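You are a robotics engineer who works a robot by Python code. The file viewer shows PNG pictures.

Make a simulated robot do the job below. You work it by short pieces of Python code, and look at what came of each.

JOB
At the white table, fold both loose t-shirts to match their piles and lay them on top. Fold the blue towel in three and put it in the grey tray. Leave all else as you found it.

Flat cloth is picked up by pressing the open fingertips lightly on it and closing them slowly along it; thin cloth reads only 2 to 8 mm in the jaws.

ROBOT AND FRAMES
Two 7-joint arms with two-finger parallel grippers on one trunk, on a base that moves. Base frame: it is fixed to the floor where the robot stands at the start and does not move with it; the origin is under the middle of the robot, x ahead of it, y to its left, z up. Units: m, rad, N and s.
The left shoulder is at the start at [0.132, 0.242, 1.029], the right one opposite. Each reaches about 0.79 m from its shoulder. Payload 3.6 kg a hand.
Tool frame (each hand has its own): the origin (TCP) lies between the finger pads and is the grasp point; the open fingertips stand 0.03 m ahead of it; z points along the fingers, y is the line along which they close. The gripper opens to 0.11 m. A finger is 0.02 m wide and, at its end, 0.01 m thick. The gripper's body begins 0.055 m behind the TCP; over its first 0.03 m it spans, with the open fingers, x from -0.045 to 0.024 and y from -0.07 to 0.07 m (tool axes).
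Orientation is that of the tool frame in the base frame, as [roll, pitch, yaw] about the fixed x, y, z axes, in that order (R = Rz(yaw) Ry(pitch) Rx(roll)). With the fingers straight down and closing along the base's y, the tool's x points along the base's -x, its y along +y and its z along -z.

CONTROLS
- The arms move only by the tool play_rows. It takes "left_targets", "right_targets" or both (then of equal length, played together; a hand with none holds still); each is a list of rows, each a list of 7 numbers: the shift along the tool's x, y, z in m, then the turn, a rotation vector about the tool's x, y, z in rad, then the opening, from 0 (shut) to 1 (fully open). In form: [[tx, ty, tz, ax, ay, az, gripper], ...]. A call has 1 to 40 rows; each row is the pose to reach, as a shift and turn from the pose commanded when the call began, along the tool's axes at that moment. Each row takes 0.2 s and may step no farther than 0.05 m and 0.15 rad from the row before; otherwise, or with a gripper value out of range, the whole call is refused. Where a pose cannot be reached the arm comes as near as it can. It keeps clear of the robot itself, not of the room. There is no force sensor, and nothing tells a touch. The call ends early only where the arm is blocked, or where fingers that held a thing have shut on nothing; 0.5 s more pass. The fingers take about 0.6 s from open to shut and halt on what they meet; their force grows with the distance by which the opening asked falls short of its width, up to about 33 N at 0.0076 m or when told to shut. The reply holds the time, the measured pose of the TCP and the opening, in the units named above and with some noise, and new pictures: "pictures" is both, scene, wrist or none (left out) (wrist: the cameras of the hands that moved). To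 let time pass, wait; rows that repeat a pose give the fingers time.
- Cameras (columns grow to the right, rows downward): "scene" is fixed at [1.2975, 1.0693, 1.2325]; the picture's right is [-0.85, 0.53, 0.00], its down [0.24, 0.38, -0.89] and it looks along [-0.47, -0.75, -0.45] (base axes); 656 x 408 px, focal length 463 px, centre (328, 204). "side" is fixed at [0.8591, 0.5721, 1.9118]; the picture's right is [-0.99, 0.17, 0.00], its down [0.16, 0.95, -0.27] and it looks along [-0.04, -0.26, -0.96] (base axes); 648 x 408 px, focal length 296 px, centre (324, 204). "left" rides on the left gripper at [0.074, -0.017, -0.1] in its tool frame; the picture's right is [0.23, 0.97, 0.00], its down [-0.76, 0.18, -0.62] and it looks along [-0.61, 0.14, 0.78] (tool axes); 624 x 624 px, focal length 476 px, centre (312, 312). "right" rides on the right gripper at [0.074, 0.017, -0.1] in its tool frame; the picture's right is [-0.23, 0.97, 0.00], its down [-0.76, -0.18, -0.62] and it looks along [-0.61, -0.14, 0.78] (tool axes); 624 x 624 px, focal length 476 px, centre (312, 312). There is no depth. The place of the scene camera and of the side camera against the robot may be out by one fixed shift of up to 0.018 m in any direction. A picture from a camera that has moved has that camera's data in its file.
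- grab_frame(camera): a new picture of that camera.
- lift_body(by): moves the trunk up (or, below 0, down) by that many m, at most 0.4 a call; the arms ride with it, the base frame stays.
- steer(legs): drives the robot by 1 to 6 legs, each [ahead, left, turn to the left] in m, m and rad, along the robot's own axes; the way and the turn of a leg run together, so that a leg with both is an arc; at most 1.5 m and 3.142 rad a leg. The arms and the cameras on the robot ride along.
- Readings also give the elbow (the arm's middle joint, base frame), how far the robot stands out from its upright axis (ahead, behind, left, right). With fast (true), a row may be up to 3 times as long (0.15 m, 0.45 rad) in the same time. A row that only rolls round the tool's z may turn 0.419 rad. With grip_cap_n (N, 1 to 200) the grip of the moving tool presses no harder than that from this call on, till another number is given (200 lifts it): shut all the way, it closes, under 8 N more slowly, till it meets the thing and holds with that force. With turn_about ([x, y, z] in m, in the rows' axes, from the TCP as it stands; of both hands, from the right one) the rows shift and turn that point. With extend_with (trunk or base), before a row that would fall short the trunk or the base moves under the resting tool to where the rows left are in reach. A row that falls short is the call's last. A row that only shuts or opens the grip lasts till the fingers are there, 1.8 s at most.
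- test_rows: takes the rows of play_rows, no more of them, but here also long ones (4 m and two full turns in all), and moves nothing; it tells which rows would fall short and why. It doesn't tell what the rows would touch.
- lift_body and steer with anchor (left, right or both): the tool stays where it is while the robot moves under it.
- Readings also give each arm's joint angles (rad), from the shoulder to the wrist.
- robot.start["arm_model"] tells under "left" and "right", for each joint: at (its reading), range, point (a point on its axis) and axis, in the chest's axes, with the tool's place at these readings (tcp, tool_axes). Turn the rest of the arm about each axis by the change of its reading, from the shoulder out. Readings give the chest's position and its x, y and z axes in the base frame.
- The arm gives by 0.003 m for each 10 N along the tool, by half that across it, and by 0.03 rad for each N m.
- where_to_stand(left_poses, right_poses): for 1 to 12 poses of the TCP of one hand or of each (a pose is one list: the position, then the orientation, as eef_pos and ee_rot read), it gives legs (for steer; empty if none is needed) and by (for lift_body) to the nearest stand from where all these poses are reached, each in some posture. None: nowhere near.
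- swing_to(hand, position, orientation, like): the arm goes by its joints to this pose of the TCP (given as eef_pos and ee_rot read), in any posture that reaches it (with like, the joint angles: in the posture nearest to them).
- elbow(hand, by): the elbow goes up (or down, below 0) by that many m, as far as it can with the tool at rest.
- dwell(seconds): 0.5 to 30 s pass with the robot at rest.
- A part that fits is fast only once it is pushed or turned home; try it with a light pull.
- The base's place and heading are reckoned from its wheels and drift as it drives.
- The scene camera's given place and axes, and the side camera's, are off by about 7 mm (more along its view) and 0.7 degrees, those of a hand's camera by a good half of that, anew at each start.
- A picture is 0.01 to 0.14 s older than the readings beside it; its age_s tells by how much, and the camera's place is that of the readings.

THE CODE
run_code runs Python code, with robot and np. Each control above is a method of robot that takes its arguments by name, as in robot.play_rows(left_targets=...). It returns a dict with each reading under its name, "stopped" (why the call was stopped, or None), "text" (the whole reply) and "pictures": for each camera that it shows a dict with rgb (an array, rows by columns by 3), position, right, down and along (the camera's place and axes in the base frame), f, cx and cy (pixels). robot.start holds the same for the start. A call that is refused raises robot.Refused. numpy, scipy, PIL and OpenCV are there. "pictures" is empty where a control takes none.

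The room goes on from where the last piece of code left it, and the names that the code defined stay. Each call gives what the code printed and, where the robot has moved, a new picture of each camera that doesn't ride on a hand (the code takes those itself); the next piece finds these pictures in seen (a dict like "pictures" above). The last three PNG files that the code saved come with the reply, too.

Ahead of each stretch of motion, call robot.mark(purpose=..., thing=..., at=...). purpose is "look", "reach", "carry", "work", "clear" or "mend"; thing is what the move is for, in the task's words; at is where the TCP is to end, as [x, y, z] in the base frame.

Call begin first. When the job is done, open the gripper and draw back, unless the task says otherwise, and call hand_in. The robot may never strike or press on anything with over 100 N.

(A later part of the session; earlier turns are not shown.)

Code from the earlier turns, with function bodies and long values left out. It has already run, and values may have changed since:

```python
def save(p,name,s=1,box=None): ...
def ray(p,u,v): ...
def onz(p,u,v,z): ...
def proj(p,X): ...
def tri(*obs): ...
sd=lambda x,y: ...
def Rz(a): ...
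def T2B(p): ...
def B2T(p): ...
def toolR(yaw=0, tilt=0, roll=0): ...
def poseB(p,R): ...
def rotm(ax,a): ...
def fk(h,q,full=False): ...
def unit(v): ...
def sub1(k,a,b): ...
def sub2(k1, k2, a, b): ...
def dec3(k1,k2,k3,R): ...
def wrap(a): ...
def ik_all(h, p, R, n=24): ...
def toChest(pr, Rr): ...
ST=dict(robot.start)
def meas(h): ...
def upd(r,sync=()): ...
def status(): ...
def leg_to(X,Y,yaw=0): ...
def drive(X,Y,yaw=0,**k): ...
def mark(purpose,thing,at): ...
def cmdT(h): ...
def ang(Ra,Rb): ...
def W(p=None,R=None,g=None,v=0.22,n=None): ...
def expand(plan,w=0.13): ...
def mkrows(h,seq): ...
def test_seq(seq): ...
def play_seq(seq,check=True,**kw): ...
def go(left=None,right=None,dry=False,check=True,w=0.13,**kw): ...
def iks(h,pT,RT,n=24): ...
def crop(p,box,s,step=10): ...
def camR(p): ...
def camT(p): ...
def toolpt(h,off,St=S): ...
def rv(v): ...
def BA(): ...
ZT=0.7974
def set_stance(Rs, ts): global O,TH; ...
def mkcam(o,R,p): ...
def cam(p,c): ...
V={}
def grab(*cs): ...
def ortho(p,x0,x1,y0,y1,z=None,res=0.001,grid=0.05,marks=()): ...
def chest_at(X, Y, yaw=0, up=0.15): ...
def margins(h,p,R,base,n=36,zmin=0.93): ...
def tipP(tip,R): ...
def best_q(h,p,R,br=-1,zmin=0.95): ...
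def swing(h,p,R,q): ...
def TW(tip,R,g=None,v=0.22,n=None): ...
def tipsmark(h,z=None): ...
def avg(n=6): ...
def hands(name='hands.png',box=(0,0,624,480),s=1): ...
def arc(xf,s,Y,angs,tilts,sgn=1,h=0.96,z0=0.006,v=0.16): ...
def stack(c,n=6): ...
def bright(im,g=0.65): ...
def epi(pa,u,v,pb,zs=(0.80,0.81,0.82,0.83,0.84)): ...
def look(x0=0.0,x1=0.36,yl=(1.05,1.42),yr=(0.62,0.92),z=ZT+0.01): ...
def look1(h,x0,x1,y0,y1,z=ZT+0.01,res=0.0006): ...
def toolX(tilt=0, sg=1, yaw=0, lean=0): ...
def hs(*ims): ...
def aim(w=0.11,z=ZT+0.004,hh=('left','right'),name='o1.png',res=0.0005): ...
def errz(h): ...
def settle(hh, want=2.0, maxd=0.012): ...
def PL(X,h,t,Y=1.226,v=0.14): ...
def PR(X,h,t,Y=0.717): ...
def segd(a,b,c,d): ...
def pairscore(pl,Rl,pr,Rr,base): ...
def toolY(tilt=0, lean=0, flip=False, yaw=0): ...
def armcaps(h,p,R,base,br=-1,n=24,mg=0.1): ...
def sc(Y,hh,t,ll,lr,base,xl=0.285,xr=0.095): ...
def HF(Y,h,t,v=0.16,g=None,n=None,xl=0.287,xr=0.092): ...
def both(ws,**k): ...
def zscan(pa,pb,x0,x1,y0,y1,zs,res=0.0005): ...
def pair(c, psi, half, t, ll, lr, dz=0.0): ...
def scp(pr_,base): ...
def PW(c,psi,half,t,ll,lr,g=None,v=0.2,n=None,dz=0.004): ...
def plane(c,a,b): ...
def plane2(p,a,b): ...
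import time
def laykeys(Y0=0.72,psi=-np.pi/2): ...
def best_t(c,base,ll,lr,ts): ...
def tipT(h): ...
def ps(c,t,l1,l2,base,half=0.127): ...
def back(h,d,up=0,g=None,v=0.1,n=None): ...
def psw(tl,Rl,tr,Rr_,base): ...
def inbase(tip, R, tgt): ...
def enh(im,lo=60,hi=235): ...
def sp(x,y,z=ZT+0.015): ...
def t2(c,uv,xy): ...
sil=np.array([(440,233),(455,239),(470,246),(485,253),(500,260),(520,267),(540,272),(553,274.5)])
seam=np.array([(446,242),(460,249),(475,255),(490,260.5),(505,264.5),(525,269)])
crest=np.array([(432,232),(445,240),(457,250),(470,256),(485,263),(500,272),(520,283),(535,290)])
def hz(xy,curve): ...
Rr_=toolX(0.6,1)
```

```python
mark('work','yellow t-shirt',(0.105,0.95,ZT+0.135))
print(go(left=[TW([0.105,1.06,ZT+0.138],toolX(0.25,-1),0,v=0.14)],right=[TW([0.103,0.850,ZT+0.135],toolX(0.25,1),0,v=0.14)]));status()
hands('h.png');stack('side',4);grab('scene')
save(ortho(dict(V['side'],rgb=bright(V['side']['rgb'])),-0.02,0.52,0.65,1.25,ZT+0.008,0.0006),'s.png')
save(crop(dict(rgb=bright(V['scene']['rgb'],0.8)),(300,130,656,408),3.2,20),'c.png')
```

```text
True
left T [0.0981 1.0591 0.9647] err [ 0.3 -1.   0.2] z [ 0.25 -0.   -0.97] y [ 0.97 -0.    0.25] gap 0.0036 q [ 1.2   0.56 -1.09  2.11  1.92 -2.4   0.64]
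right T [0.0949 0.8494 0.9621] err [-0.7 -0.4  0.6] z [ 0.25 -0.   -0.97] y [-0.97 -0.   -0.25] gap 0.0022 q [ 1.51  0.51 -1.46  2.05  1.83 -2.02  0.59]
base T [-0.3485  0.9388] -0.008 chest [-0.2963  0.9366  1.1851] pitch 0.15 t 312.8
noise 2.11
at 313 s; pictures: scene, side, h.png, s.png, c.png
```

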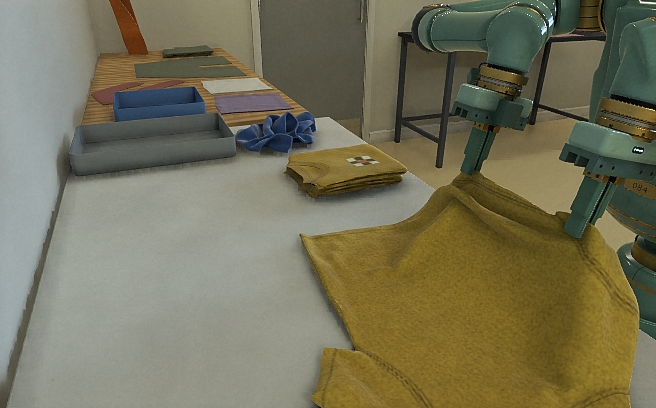

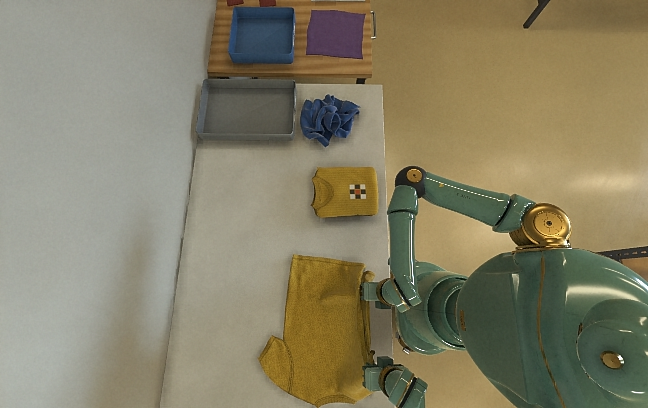

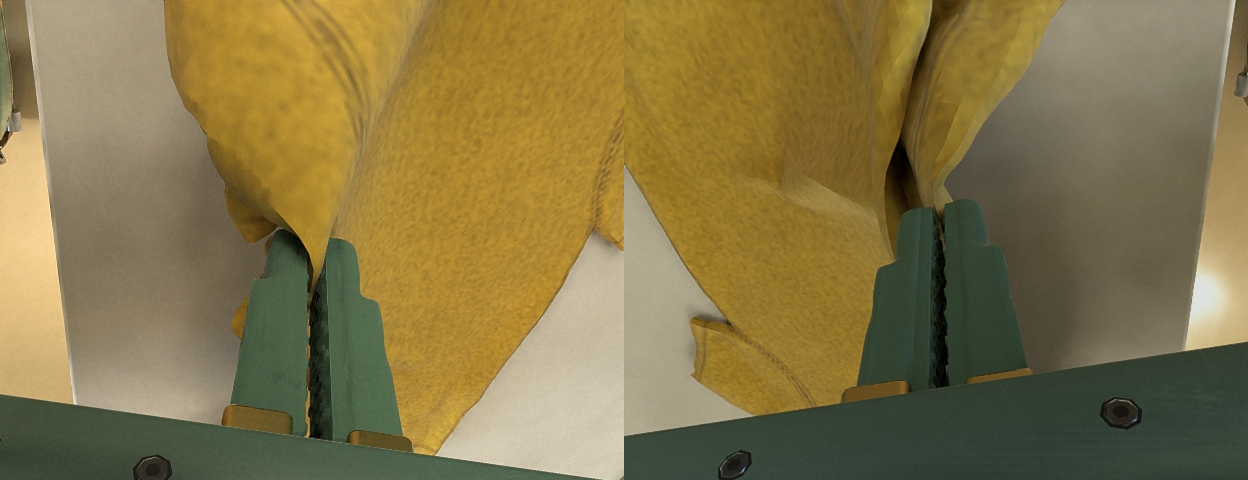

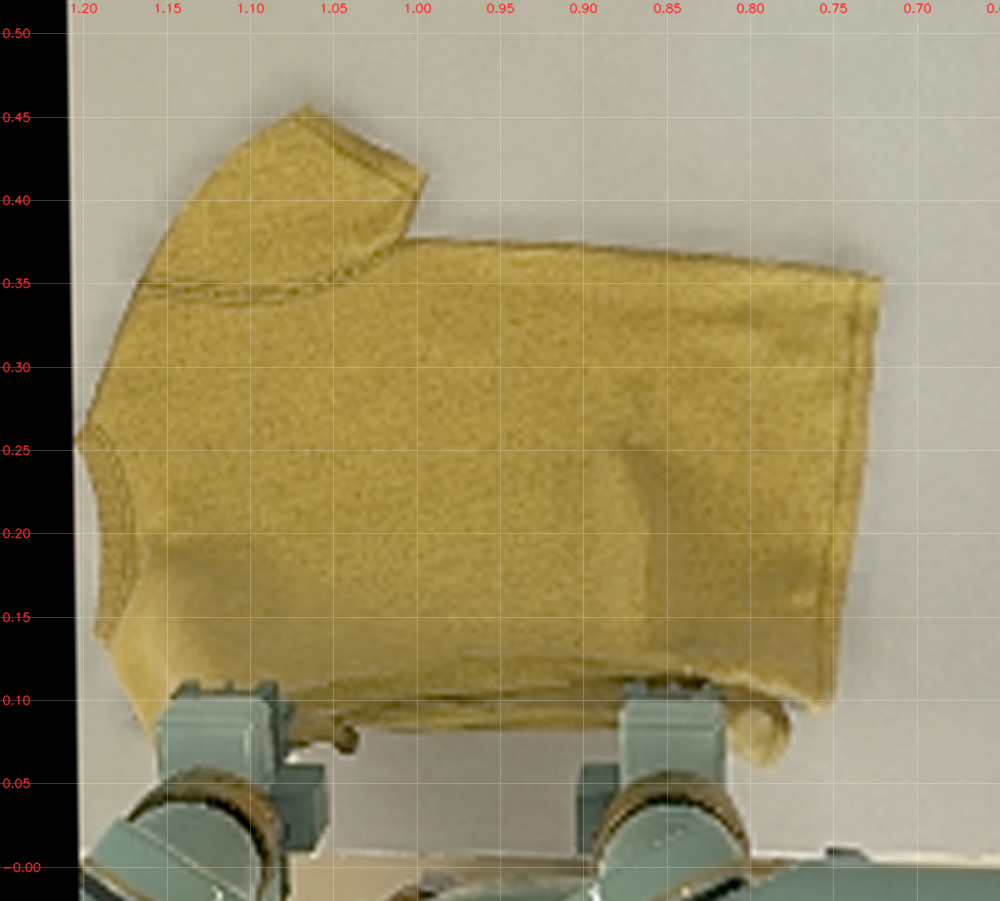

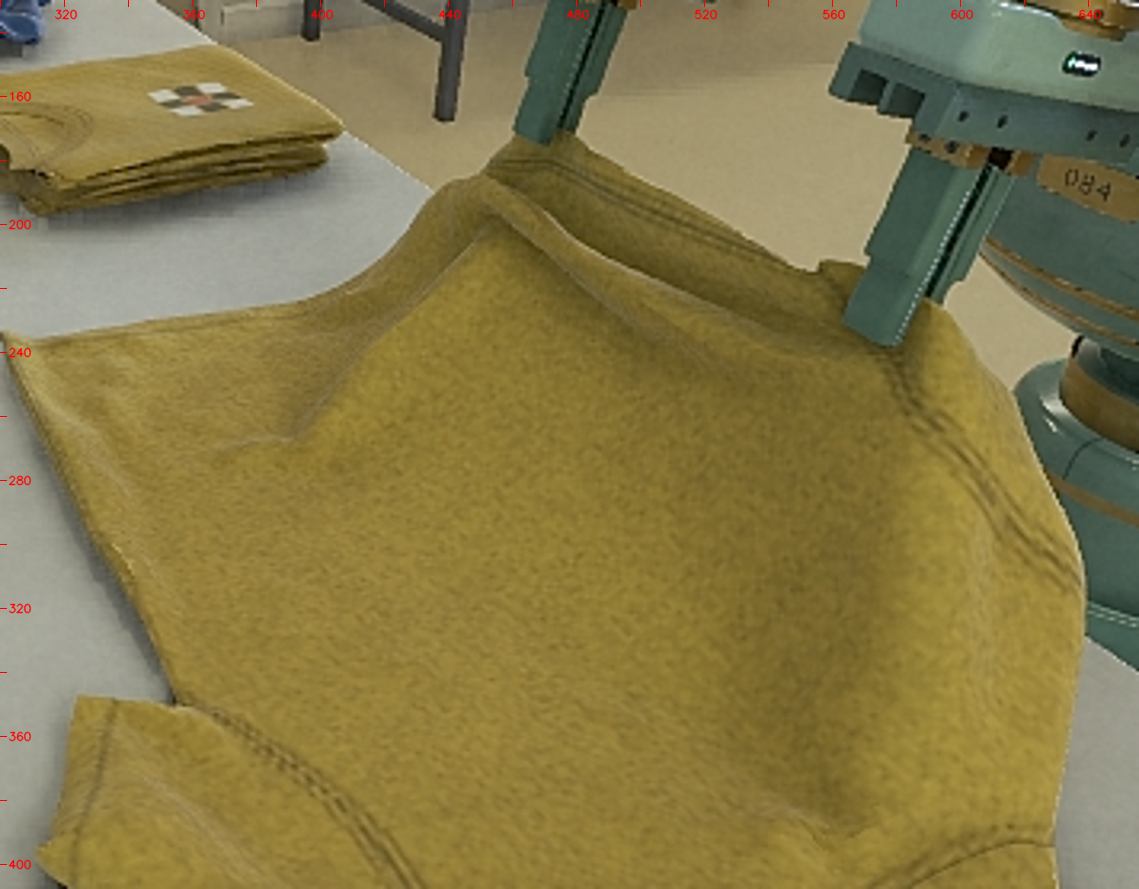

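```python
mark('mend','yellow t-shirt',(0.06,0.78,ZT+0.07))
Rr=[TW([0.088,0.848,ZT+0.085],toolX(0.35,1),0,v=0.14),TW([0.085,0.846,ZT+0.085],toolX(0.35,1),0.25,n=2),TW([0.062,0.83,ZT+0.105],toolX(0.35,1),0.28,v=0.12),TW([0.06,0.77,ZT+0.08],toolX(0.35,1),0.28,v=0.14)]
L=[TW([0.09,1.062,ZT+0.138],toolX(0.25,-1),0,v=0.14)]
print(go(left=L,right=Rr));status()
hands('h.png');stack('side',4);grab('scene')
save(ortho(dict(V['side'],rgb=bright(V['side']['rgb'])),-0.02,0.52,0.65,1.25,ZT+0.008,0.0006),'s.png')
save(crop(dict(rgb=bright(V['scene']['rgb'],0.8)),(300,130,656,408),3.2,20),'c.png')
```

```text
True
left T [0.0828 1.0616 0.9643] err [ 0.1 -0.5 -0.2] z [ 0.25 -0.   -0.97] y [ 0.97 -0.    0.25] gap 0.0036 q [ 1.19  0.59 -1.1   2.17  1.94 -2.42  0.69]
right T [0.0484 0.7693 0.9057] err [-1.4 -0.4  0.1] z [ 0.35  0.   -0.94] y [-0.94 -0.   -0.35] gap 0.0306 q [ 1.31  0.83 -1.51  2.34  1.46 -1.89  0.53]
base T [-0.3485  0.9388] -0.008 chest [-0.2962  0.9367  1.1846] pitch 0.15 t 315.5
noise 2.12
at 316 s; pictures: scene, side, h.png, s.png, c.png
```

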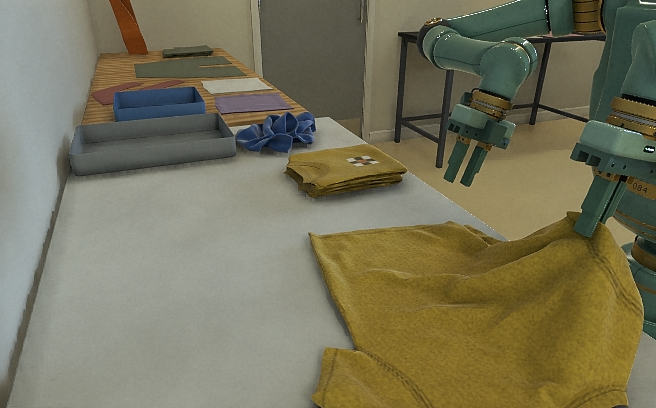

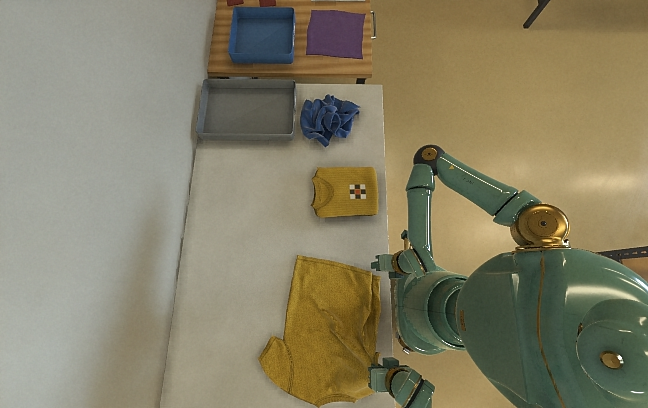

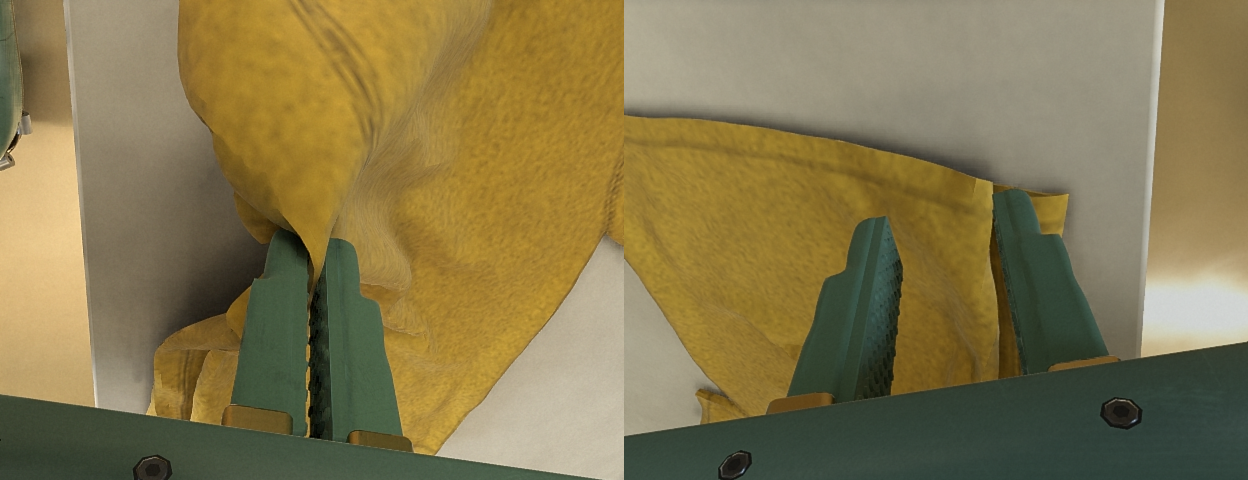

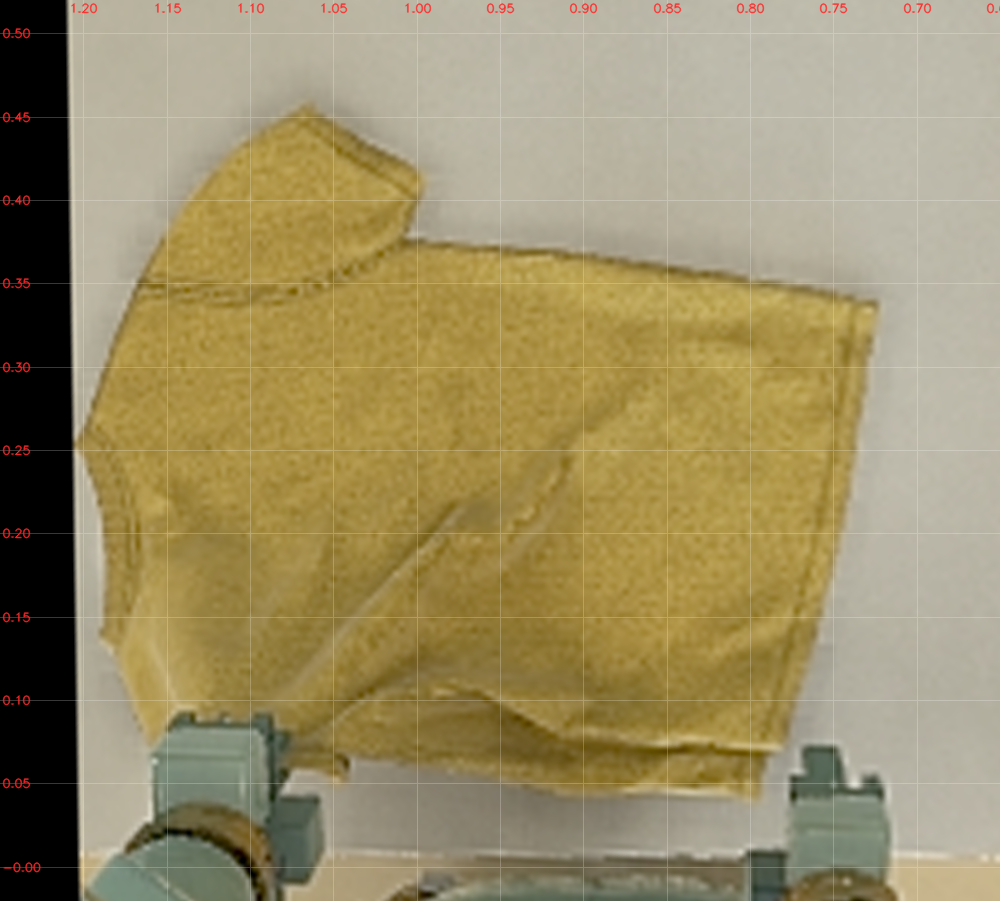

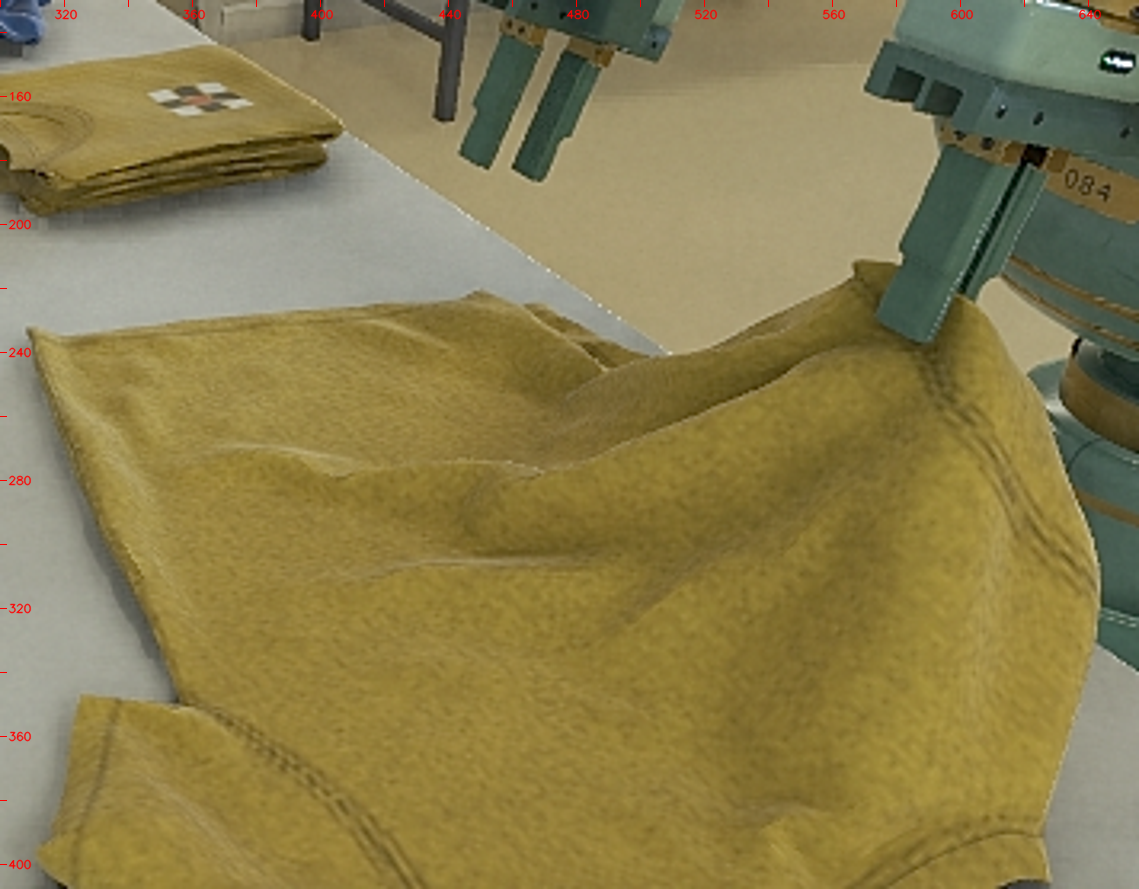

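```python
Rh=toolY(0.8,0.0)
mark('mend','yellow t-shirt',(0.09,0.735,ZT+0.055))
L=[TW([0.045,1.078,ZT+0.04],toolX(0.3,-1),0,v=0.12)]
Rr=[TW([0.085,0.728,ZT+0.055],Rh,0.27,v=0.14)]
print(go(left=L,right=Rr));status()
stack('right',4);stack('side',6);stack('scene',4);save(bright(V['right']['rgb'][:470]),'r.png',1.7)
save(ortho(dict(V['side'],rgb=bright(V['side']['rgb'])),-0.02,0.52,0.65,1.25,ZT+0.008,0.0006),'s.png')
save(crop(dict(rgb=bright(V['scene']['rgb'],0.8)),(380,170,560,300),6,10),'c.png')
```

```text
True
left T [0.0361 1.0771 0.8661] err [-0.2 -0.9  0. ] z [ 0.29  0.   -0.96] y [ 0.96 -0.    0.29] gap 0.0036 q [ 0.8   0.65 -1.09  2.27  1.43 -2.25  0.51]
right T [0.0846 0.7051 0.8734] err [-0.6 -1.3  0.1] z [ 0.    0.72 -0.7 ] y [0.   0.7  0.72] gap 0.0306 q [ 1.    1.12 -1.22  1.78  2.29 -1.11  0.6 ]
base T [-0.3485  0.9388] -0.008 chest [-0.2966  0.9365  1.1856] pitch 0.149 t 319.0
noise 2.38
noise 2.12
noise 1.91
at 319 s; pictures: scene, side, r.png, s.png, c.png
```

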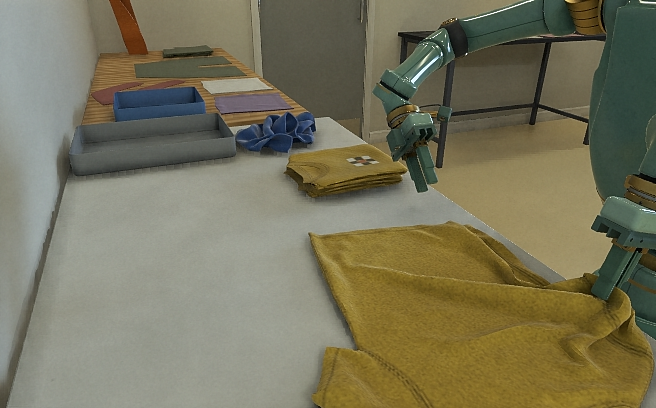

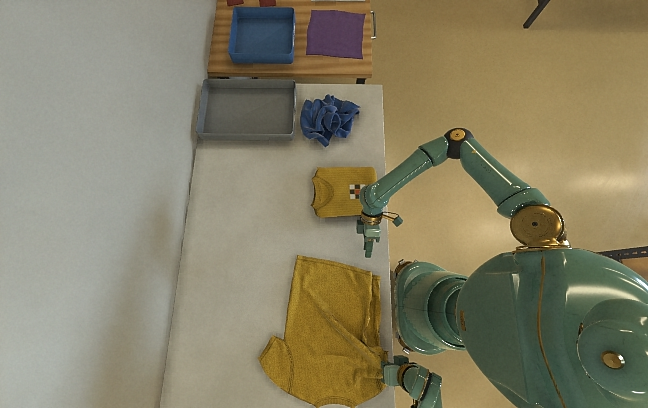

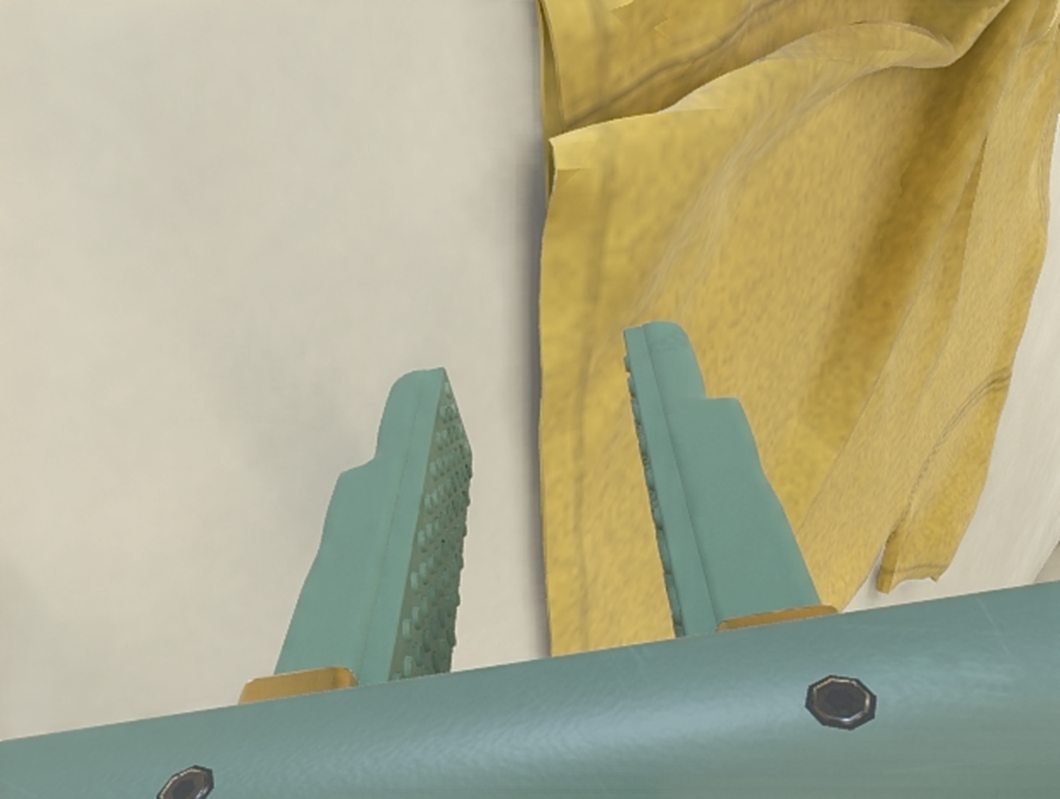

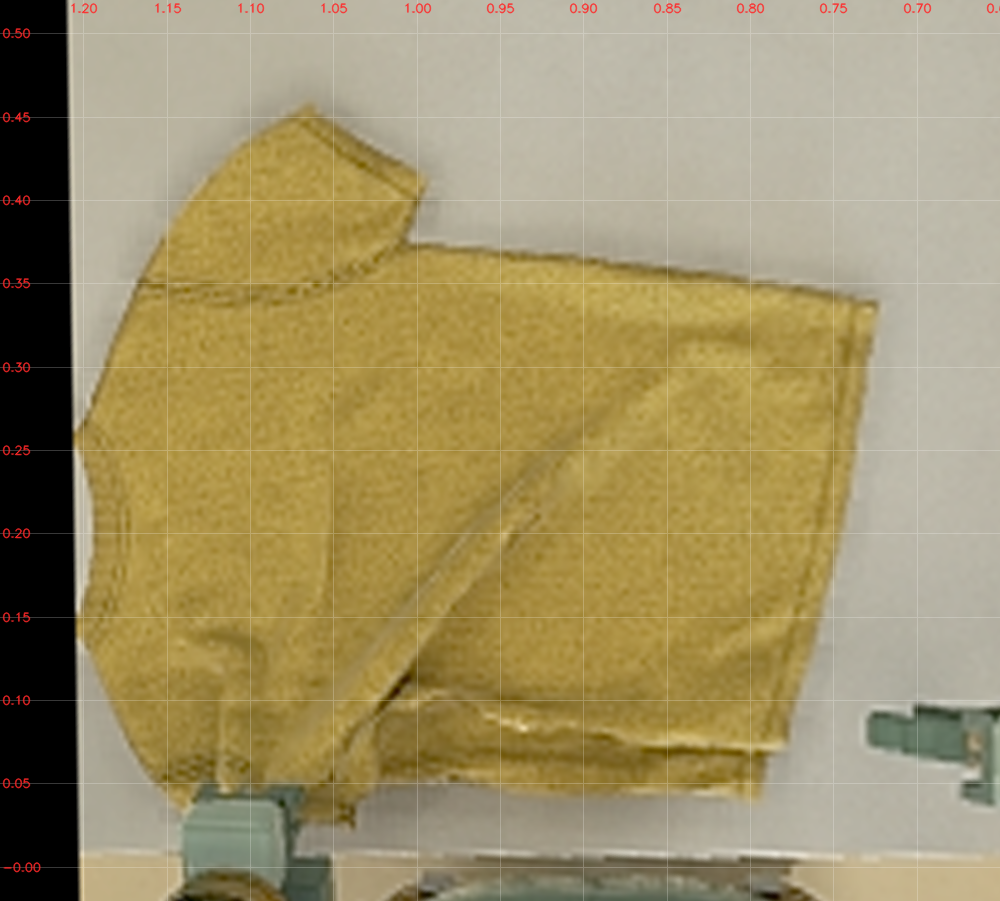

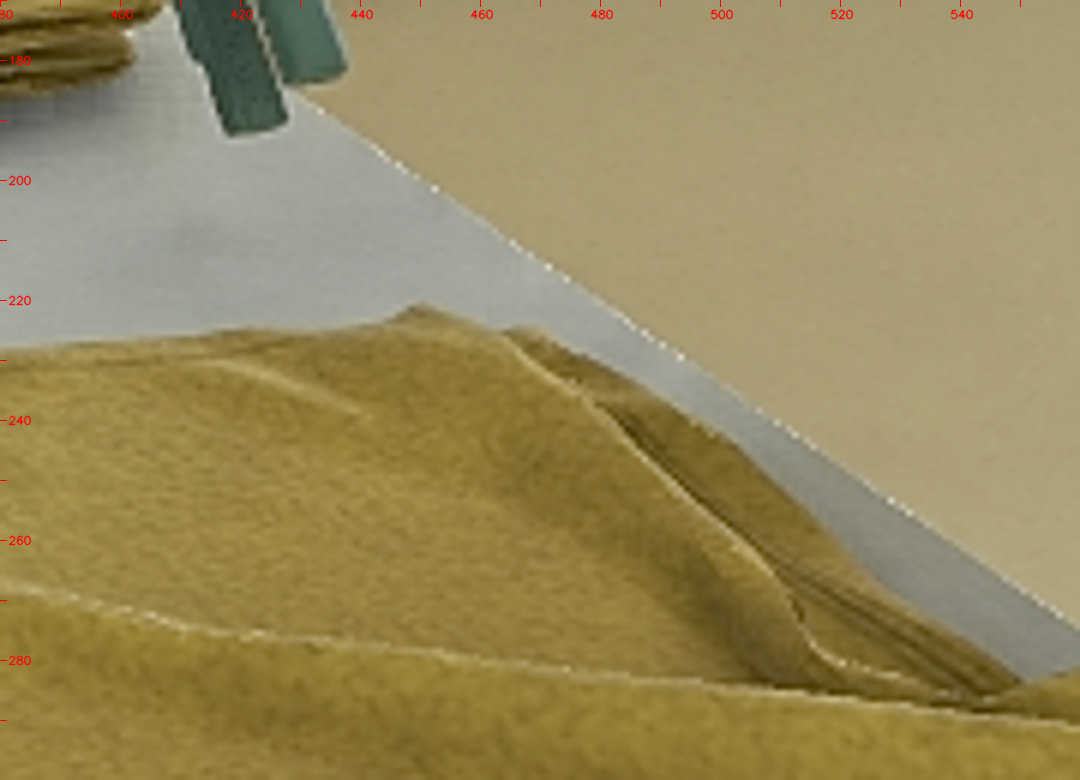

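```python
DY=0.0065
def shifted(c): 
    p=dict(V[c]);p['position']=np.array(p['position'])+[0,DY,0];return p
Sd,Sc=shifted('side'),shifted('scene')
for a,b in[((324,82),(463,226)),((320,135),(450,221))]:
    X,r=tri((V['right'],*a),(Sc,*b));print((X-[0,0,ZT]).round(4),r,proj(Sd,X).round(1))
print(tri((V['right'],324,82),(Sd,*sp(0.071,0.781,ZT+0.008)))[0]-[0,0,ZT])
for uv in[(324,82),(324,105),(320,135),(318,180),(318,240),(323,380),(318,0),(325,75)]:
    print(uv,[(h,onz(V['right'],*uv,ZT+h)[:2].round(3).tolist()) for h in(0.005,0.012,0.02)])
save(crop(dict(rgb=bright(V['right']['rgb'])),(280,0,440,240),4.5,10),'r.png')
save(ortho(dict(Sd,rgb=bright(V['side']['rgb'],0.7)),0.02,0.20,0.72,0.92,ZT+0.012,0.00025,0.02),'s.png')
```

```text
[0.0596 0.7954 0.0022] [0.0044, 0.0044] [374.7 274.6]
[0.0765 0.7795 0.0089] [0.0029, 0.0029] [370.1 270. ]
[0.0663 0.7891 0.0029]
(324, 82) [(0.005, [0.062, 0.789]), (0.012, [0.06, 0.783]), (0.02, [0.057, 0.775])]
(324, 105) [(0.005, [0.07, 0.787]), (0.012, [0.067, 0.78]), (0.02, [0.064, 0.773])]
(320, 135) [(0.005, [0.08, 0.781]), (0.012, [0.077, 0.775]), (0.02, [0.074, 0.767])]
(318, 180) [(0.005, [0.098, 0.774]), (0.012, [0.094, 0.768]), (0.02, [0.089, 0.761])]
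(318, 240) [(0.005, [0.124, 0.766]), (0.012, [0.119, 0.76]), (0.02, [0.113, 0.754])]
(323, 380) [(0.005, [0.201, 0.745]), (0.012, [0.192, 0.74]), (0.02, [0.182, 0.735])]
(318, 0) [(0.005, [0.034, 0.795]), (0.012, [0.033, 0.788]), (0.02, [0.032, 0.78])]
(325, 75) [(0.005, [0.06, 0.791]), (0.012, [0.057, 0.784]), (0.02, [0.055, 0.776])]
at 319 s; pictures: r.png, s.png
```

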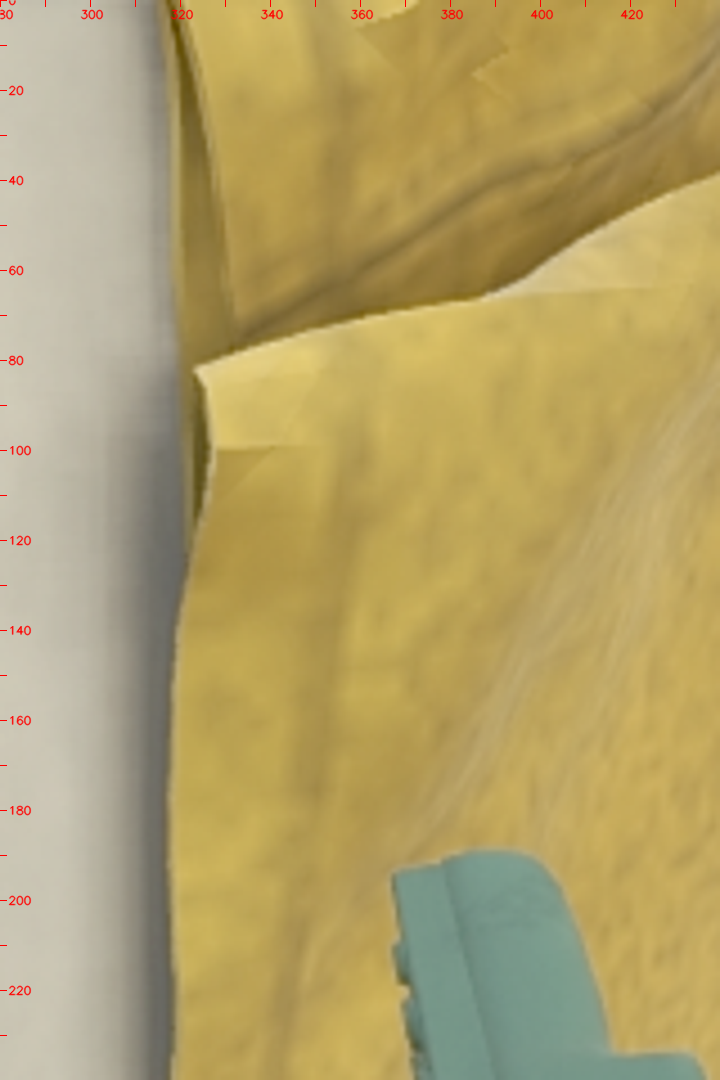

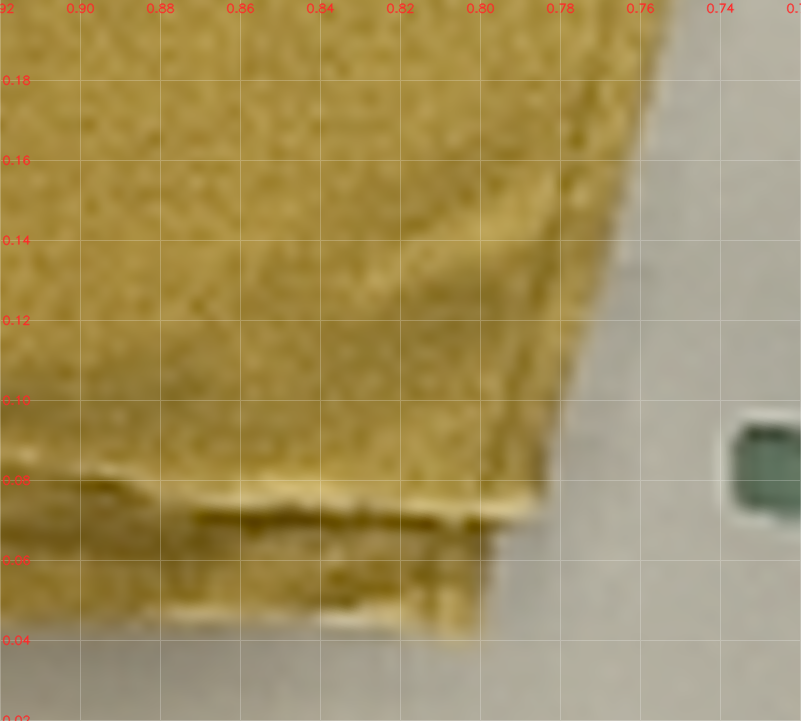

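```python
t0=time.time()
YL,YR=1.05,0.755
def bt(xl,hl,xr,hr,base,ts,lean=-0.3,yaw=0):
    return max((round(float(psw([xl,YL,ZT+hl],toolX(t,-1,yaw,lean),[xr,YR,ZT+hr],toolX(t,1),base)[0]),3),t) for t in ts)
for up in(0.15,0.07):
  for Xb in(-0.24,-0.28,-0.33,-0.40):
    b=(Xb,0.90,0,up)
    print('up',up,'Xb',Xb,'grasp',bt(0.42,0.003,0.31,0.003,b,[0],0,-0.3),
      'top',[(x,bt(x,0.45,x,0.37,b,(0.4,0.7,1.0))) for x in(0.08,0.14,0.2)],
      'mid',bt(0.24,0.28,0.24,0.19,b,(0,0.4,0.7)),'apex',bt(0.384,0.14,0.384,0.05,b,(0.0,0.3,0.5)))
print(time.time()-t0)
```

```text
up 0.15 Xb -0.24 grasp (-1.0, 0) top [(0.08, (-1.0, 1.0)), (0.14, (-1.0, 1.0)), (0.2, (0.034, 0.4))] mid (0.075, 0.4) apex (0.134, 0.5)
up 0.15 Xb -0.28 grasp (-1.0, 0) top [(0.08, (-1.0, 1.0)), (0.14, (0.027, 0.4)), (0.2, (0.063, 0.7))] mid (0.107, 0.4) apex (0.134, 0.5)
up 0.15 Xb -0.33 grasp (-1.0, 0) top [(0.08, (0.023, 0.4)), (0.14, (0.056, 0.7)), (0.2, (0.098, 0.7))] mid (0.134, 0.4) apex (0.106, 0.5)
up 0.15 Xb -0.4 grasp (-1.0, 0) top [(0.08, (0.063, 0.7)), (0.14, (0.105, 0.7)), (0.2, (0.124, 0.7))] mid (0.134, 0.7) apex (-1.0, 0.5)
up 0.07 Xb -0.24 grasp (0.13, 0) top [(0.08, (-1.0, 1.0)), (0.14, (-1.0, 1.0)), (0.2, (-1.0, 1.0))] mid (0.058, 0.4) apex (0.134, 0.5)
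up 0.07 Xb -0.28 grasp (-1.0, 0) top [(0.08, (-1.0, 1.0)), (0.14, (-1.0, 1.0)), (0.2, (0.018, 0.7))] mid (0.088, 0.4) apex (0.134, 0.5)
up 0.07 Xb -0.33 grasp (-1.0, 0) top [(0.08, (-1.0, 1.0)), (0.14, (0.009, 0.7)), (0.2, (0.061, 0.7))] mid (0.106, 0.4) apex (0.132, 0.5)
up 0.07 Xb -0.4 grasp (-1.0, 0) top [(0.08, (0.018, 0.7)), (0.14, (0.063, 0.7)), (0.2, (0.085, 1.0))] mid (0.134, 0.7) apex (0.061, 0.5)
2.408843517303467
at 319 s; pictures: none, as the robot has not moved
```

```python
tg=(-0.255,0.95,-0.18)
for b in[tg+(0.15,),(-0.25,0.95,-0.2,0.15),(-0.245,0.93,-0.15,0.15)]:
    print(b,psw([0.428,1.055,ZT+0.004],toolX(0,-1,-0.5,0),[0.322,0.755,ZT+0.002],toolX(0,1,-0.13),b),psw([0.428,1.055,ZT+0.004],toolX(0.08,-1,-0.5,0),[0.322,0.755,ZT+0.002],toolX(0,1,-0.13),b),psw([0.428,1.055,ZT+0.004],toolX(0.0,-1,-0.5,-0.2),[0.322,0.755,ZT+0.002],toolX(0,1,-0.13),b))
tg=(-0.25,0.95,-0.2)
a=inbase([0.41,1.06,ZT+0.075],toolX(0.08,-1,-0.5),tg);b=inbase([0.315,0.745,ZT+0.075],toolX(0.0,1,-0.13),tg)
L=[back('left',0.003,0,0.22,n=2),back('left',0.05,0.02,0.3,v=0.15),TW(a[0],a[1],0.33)]
Rr=[W(cmdT('right')[0]+[0.01,0.005,0.01]),W(cmdT('right')[0]+[0.04,0.03,0.025]),TW(b[0],b[1],0.33)]
go(left=L,right=Rr,dry=True)
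```

```text
(-0.255, 0.95, -0.18, 0.15) [-1] [0.099 0.211 0.197 0.193 0.503 0.495] [0.085 0.165 0.187 0.194 0.424 0.455]
(-0.25, 0.95, -0.2, 0.15) [0.084 0.206 0.19  0.19  0.422 0.433] [0.095 0.211 0.202 0.19  0.558 0.475] [0.095 0.165 0.198 0.19  0.533 0.475]
(-0.245, 0.93, -0.15, 0.15) [0.064 0.204 0.184 0.205 0.319 0.47 ] [0.112 0.211 0.209 0.206 0.598 0.561] [0.112 0.165 0.208 0.206 0.567 0.561]
19 rows; every row is in reach
at 319 s; pictures: scene, side
```

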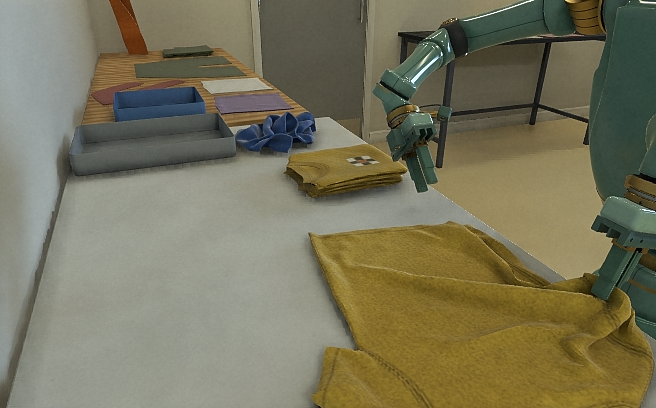

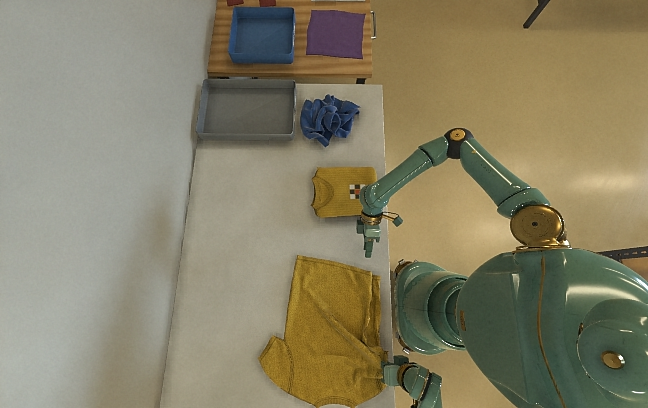

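```python
mark('reach','yellow t-shirt',(0.36,0.9,ZT+0.075))
if go(left=L,right=Rr):
    r=drive(*tg);print(r['stopped'])
status()
stack('left',3);stack('right',3);stack('side',4)
save(np.concatenate([bright(V['left']['rgb'][:470]),bright(V['right']['rgb'][:470])],1),'h.png')
a=ortho(dict(V['left'],rgb=bright(V['left']['rgb'])),0.30,0.52,0.95,1.17,ZT+0.006,0.0004,0.02)
b=ortho(dict(V['right'],rgb=bright(V['right']['rgb'])),0.20,0.42,0.68,0.90,ZT+0.006,0.0004,0.02)
save(np.concatenate([a[:548,:548],b[:548,:548]],1),'o.png')
save(ortho(dict(V['side'],rgb=bright(V['side']['rgb'])),-0.02,0.52,0.65,1.25,ZT+0.008,0.0006),'s.png')
```

```text
None
left T [0.4073 1.0598 0.9023] err [0. 0. 0.] z [ 0.07 -0.03 -1.  ] y [ 0.88 -0.48  0.08] gap 0.0356 q [ 1.17  0.36 -0.7   1.09  1.53 -2.15 -0.73]
right T [0.3148 0.744  0.9024] err [0. 0. 0.] z [-0. -0. -1.] y [-0.99  0.13  0.  ] gap 0.0366 q [ 1.46  0.19 -1.38  1.02  1.88 -1.89 -0.24]
base T [-0.2555  0.9477] -0.194 chest [-0.1991  0.937   1.1848] pitch 0.151 t 325.8
noise 2.29
noise 5.21
noise 2.12
at 326 s; pictures: scene, side, h.png, o.png, s.png
```

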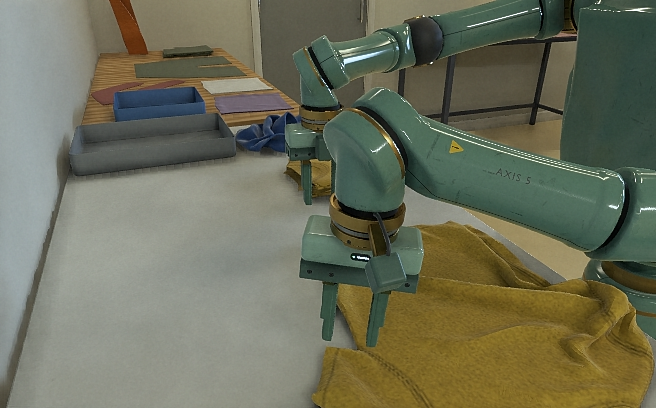

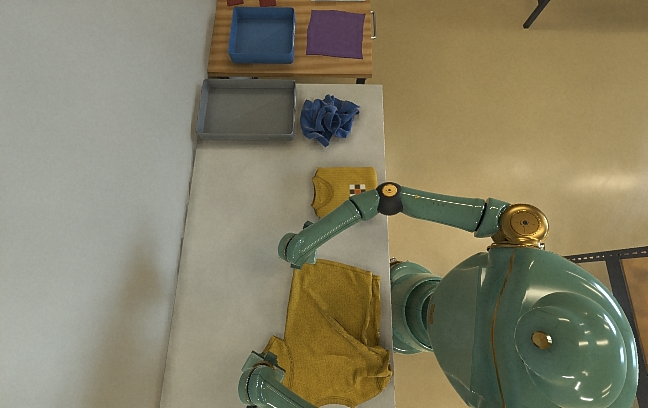

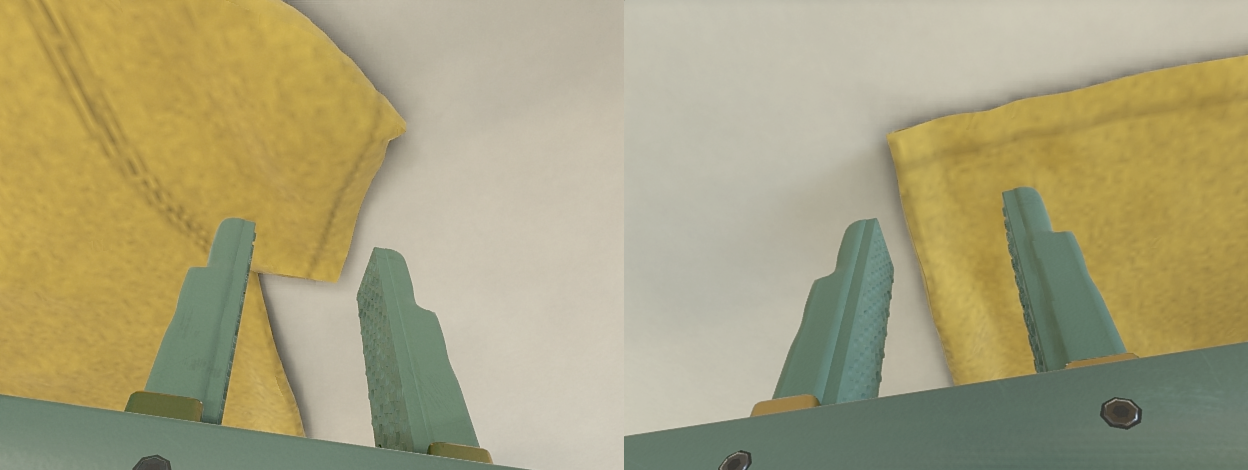

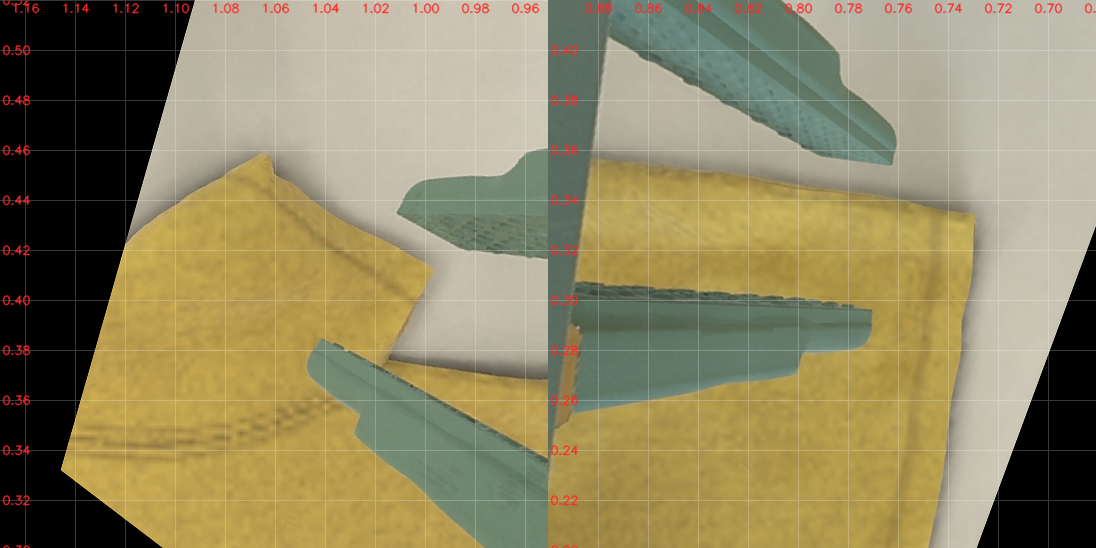

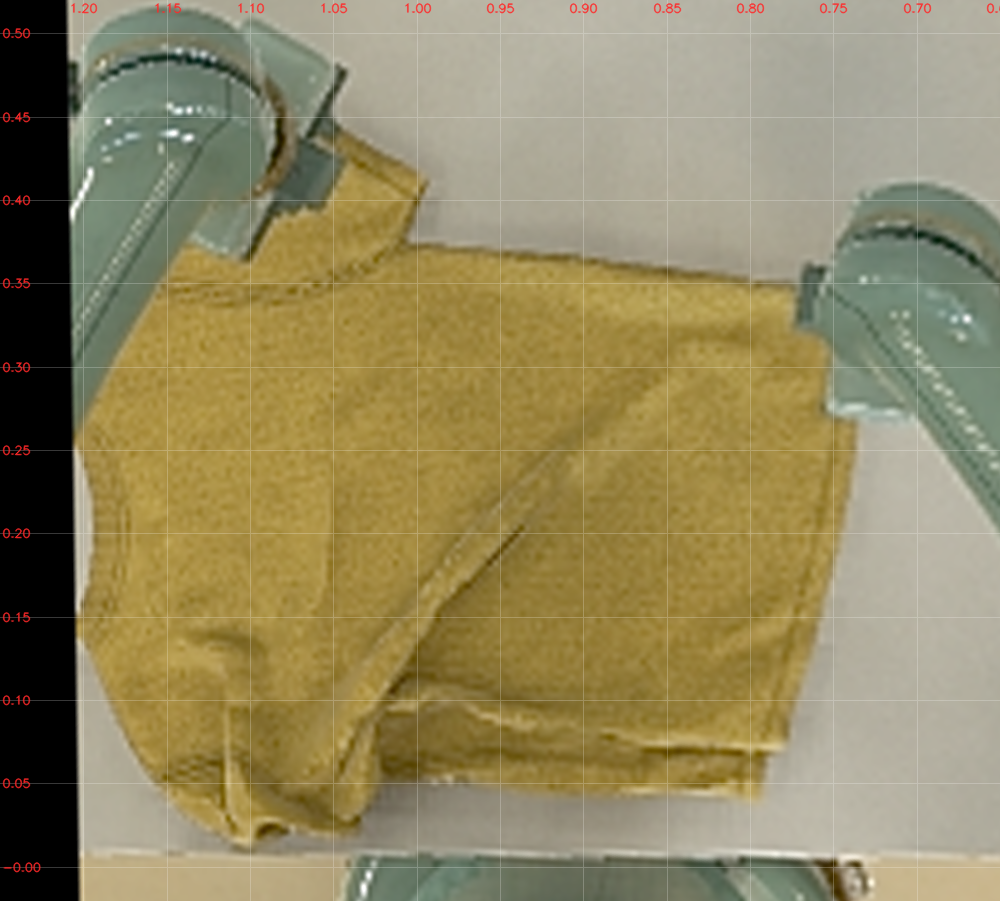

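```python
Rl=toolX(0.02,-1,-0.52);Rr_=toolX(0,1,-0.14)
cl=np.array([0.427,1.0517]);cr=np.array([0.3235,0.7515])
mark('reach','yellow t-shirt',(0.375,0.9,ZT))
print(go(left=[TW([*cl,ZT+0.02],Rl,0.32,v=0.15),TW([*cl,ZT+0.004],Rl,0.32,v=0.05)],right=[TW([*cr,ZT+0.017],Rr_,0.32,v=0.15),TW([*cr,ZT+0.001],Rr_,0.32,v=0.05)]))
settle(('left','right'));status()
hands('h.png')
```

```text
True
press {'left': (np.float64(1.6), 'tip z', np.float64(0.0056)), 'right': (np.float64(1.8), 'tip z', np.float64(0.0013))}
left T [0.4261 1.0519 0.833 ] err [-0.4 -0.   1.6] z [ 0.02 -0.01 -1.  ] y [ 0.87 -0.5   0.02] gap 0.0358 q [ 1.23  0.2  -0.75  0.62  1.31 -1.83 -1.09]
right T [0.3232 0.7517 0.8287] err [-0.3  0.2  1.8] z [-0. -0. -1.] y [-0.99  0.14  0.  ] gap 0.0367 q [ 1.35  0.07 -1.37  0.76  1.71 -1.7  -0.43]
base T [-0.2557  0.9478] -0.194 chest [-0.2004  0.9373  1.1851] pitch 0.15 t 327.7
at 328 s; pictures: scene, side, h.png
```

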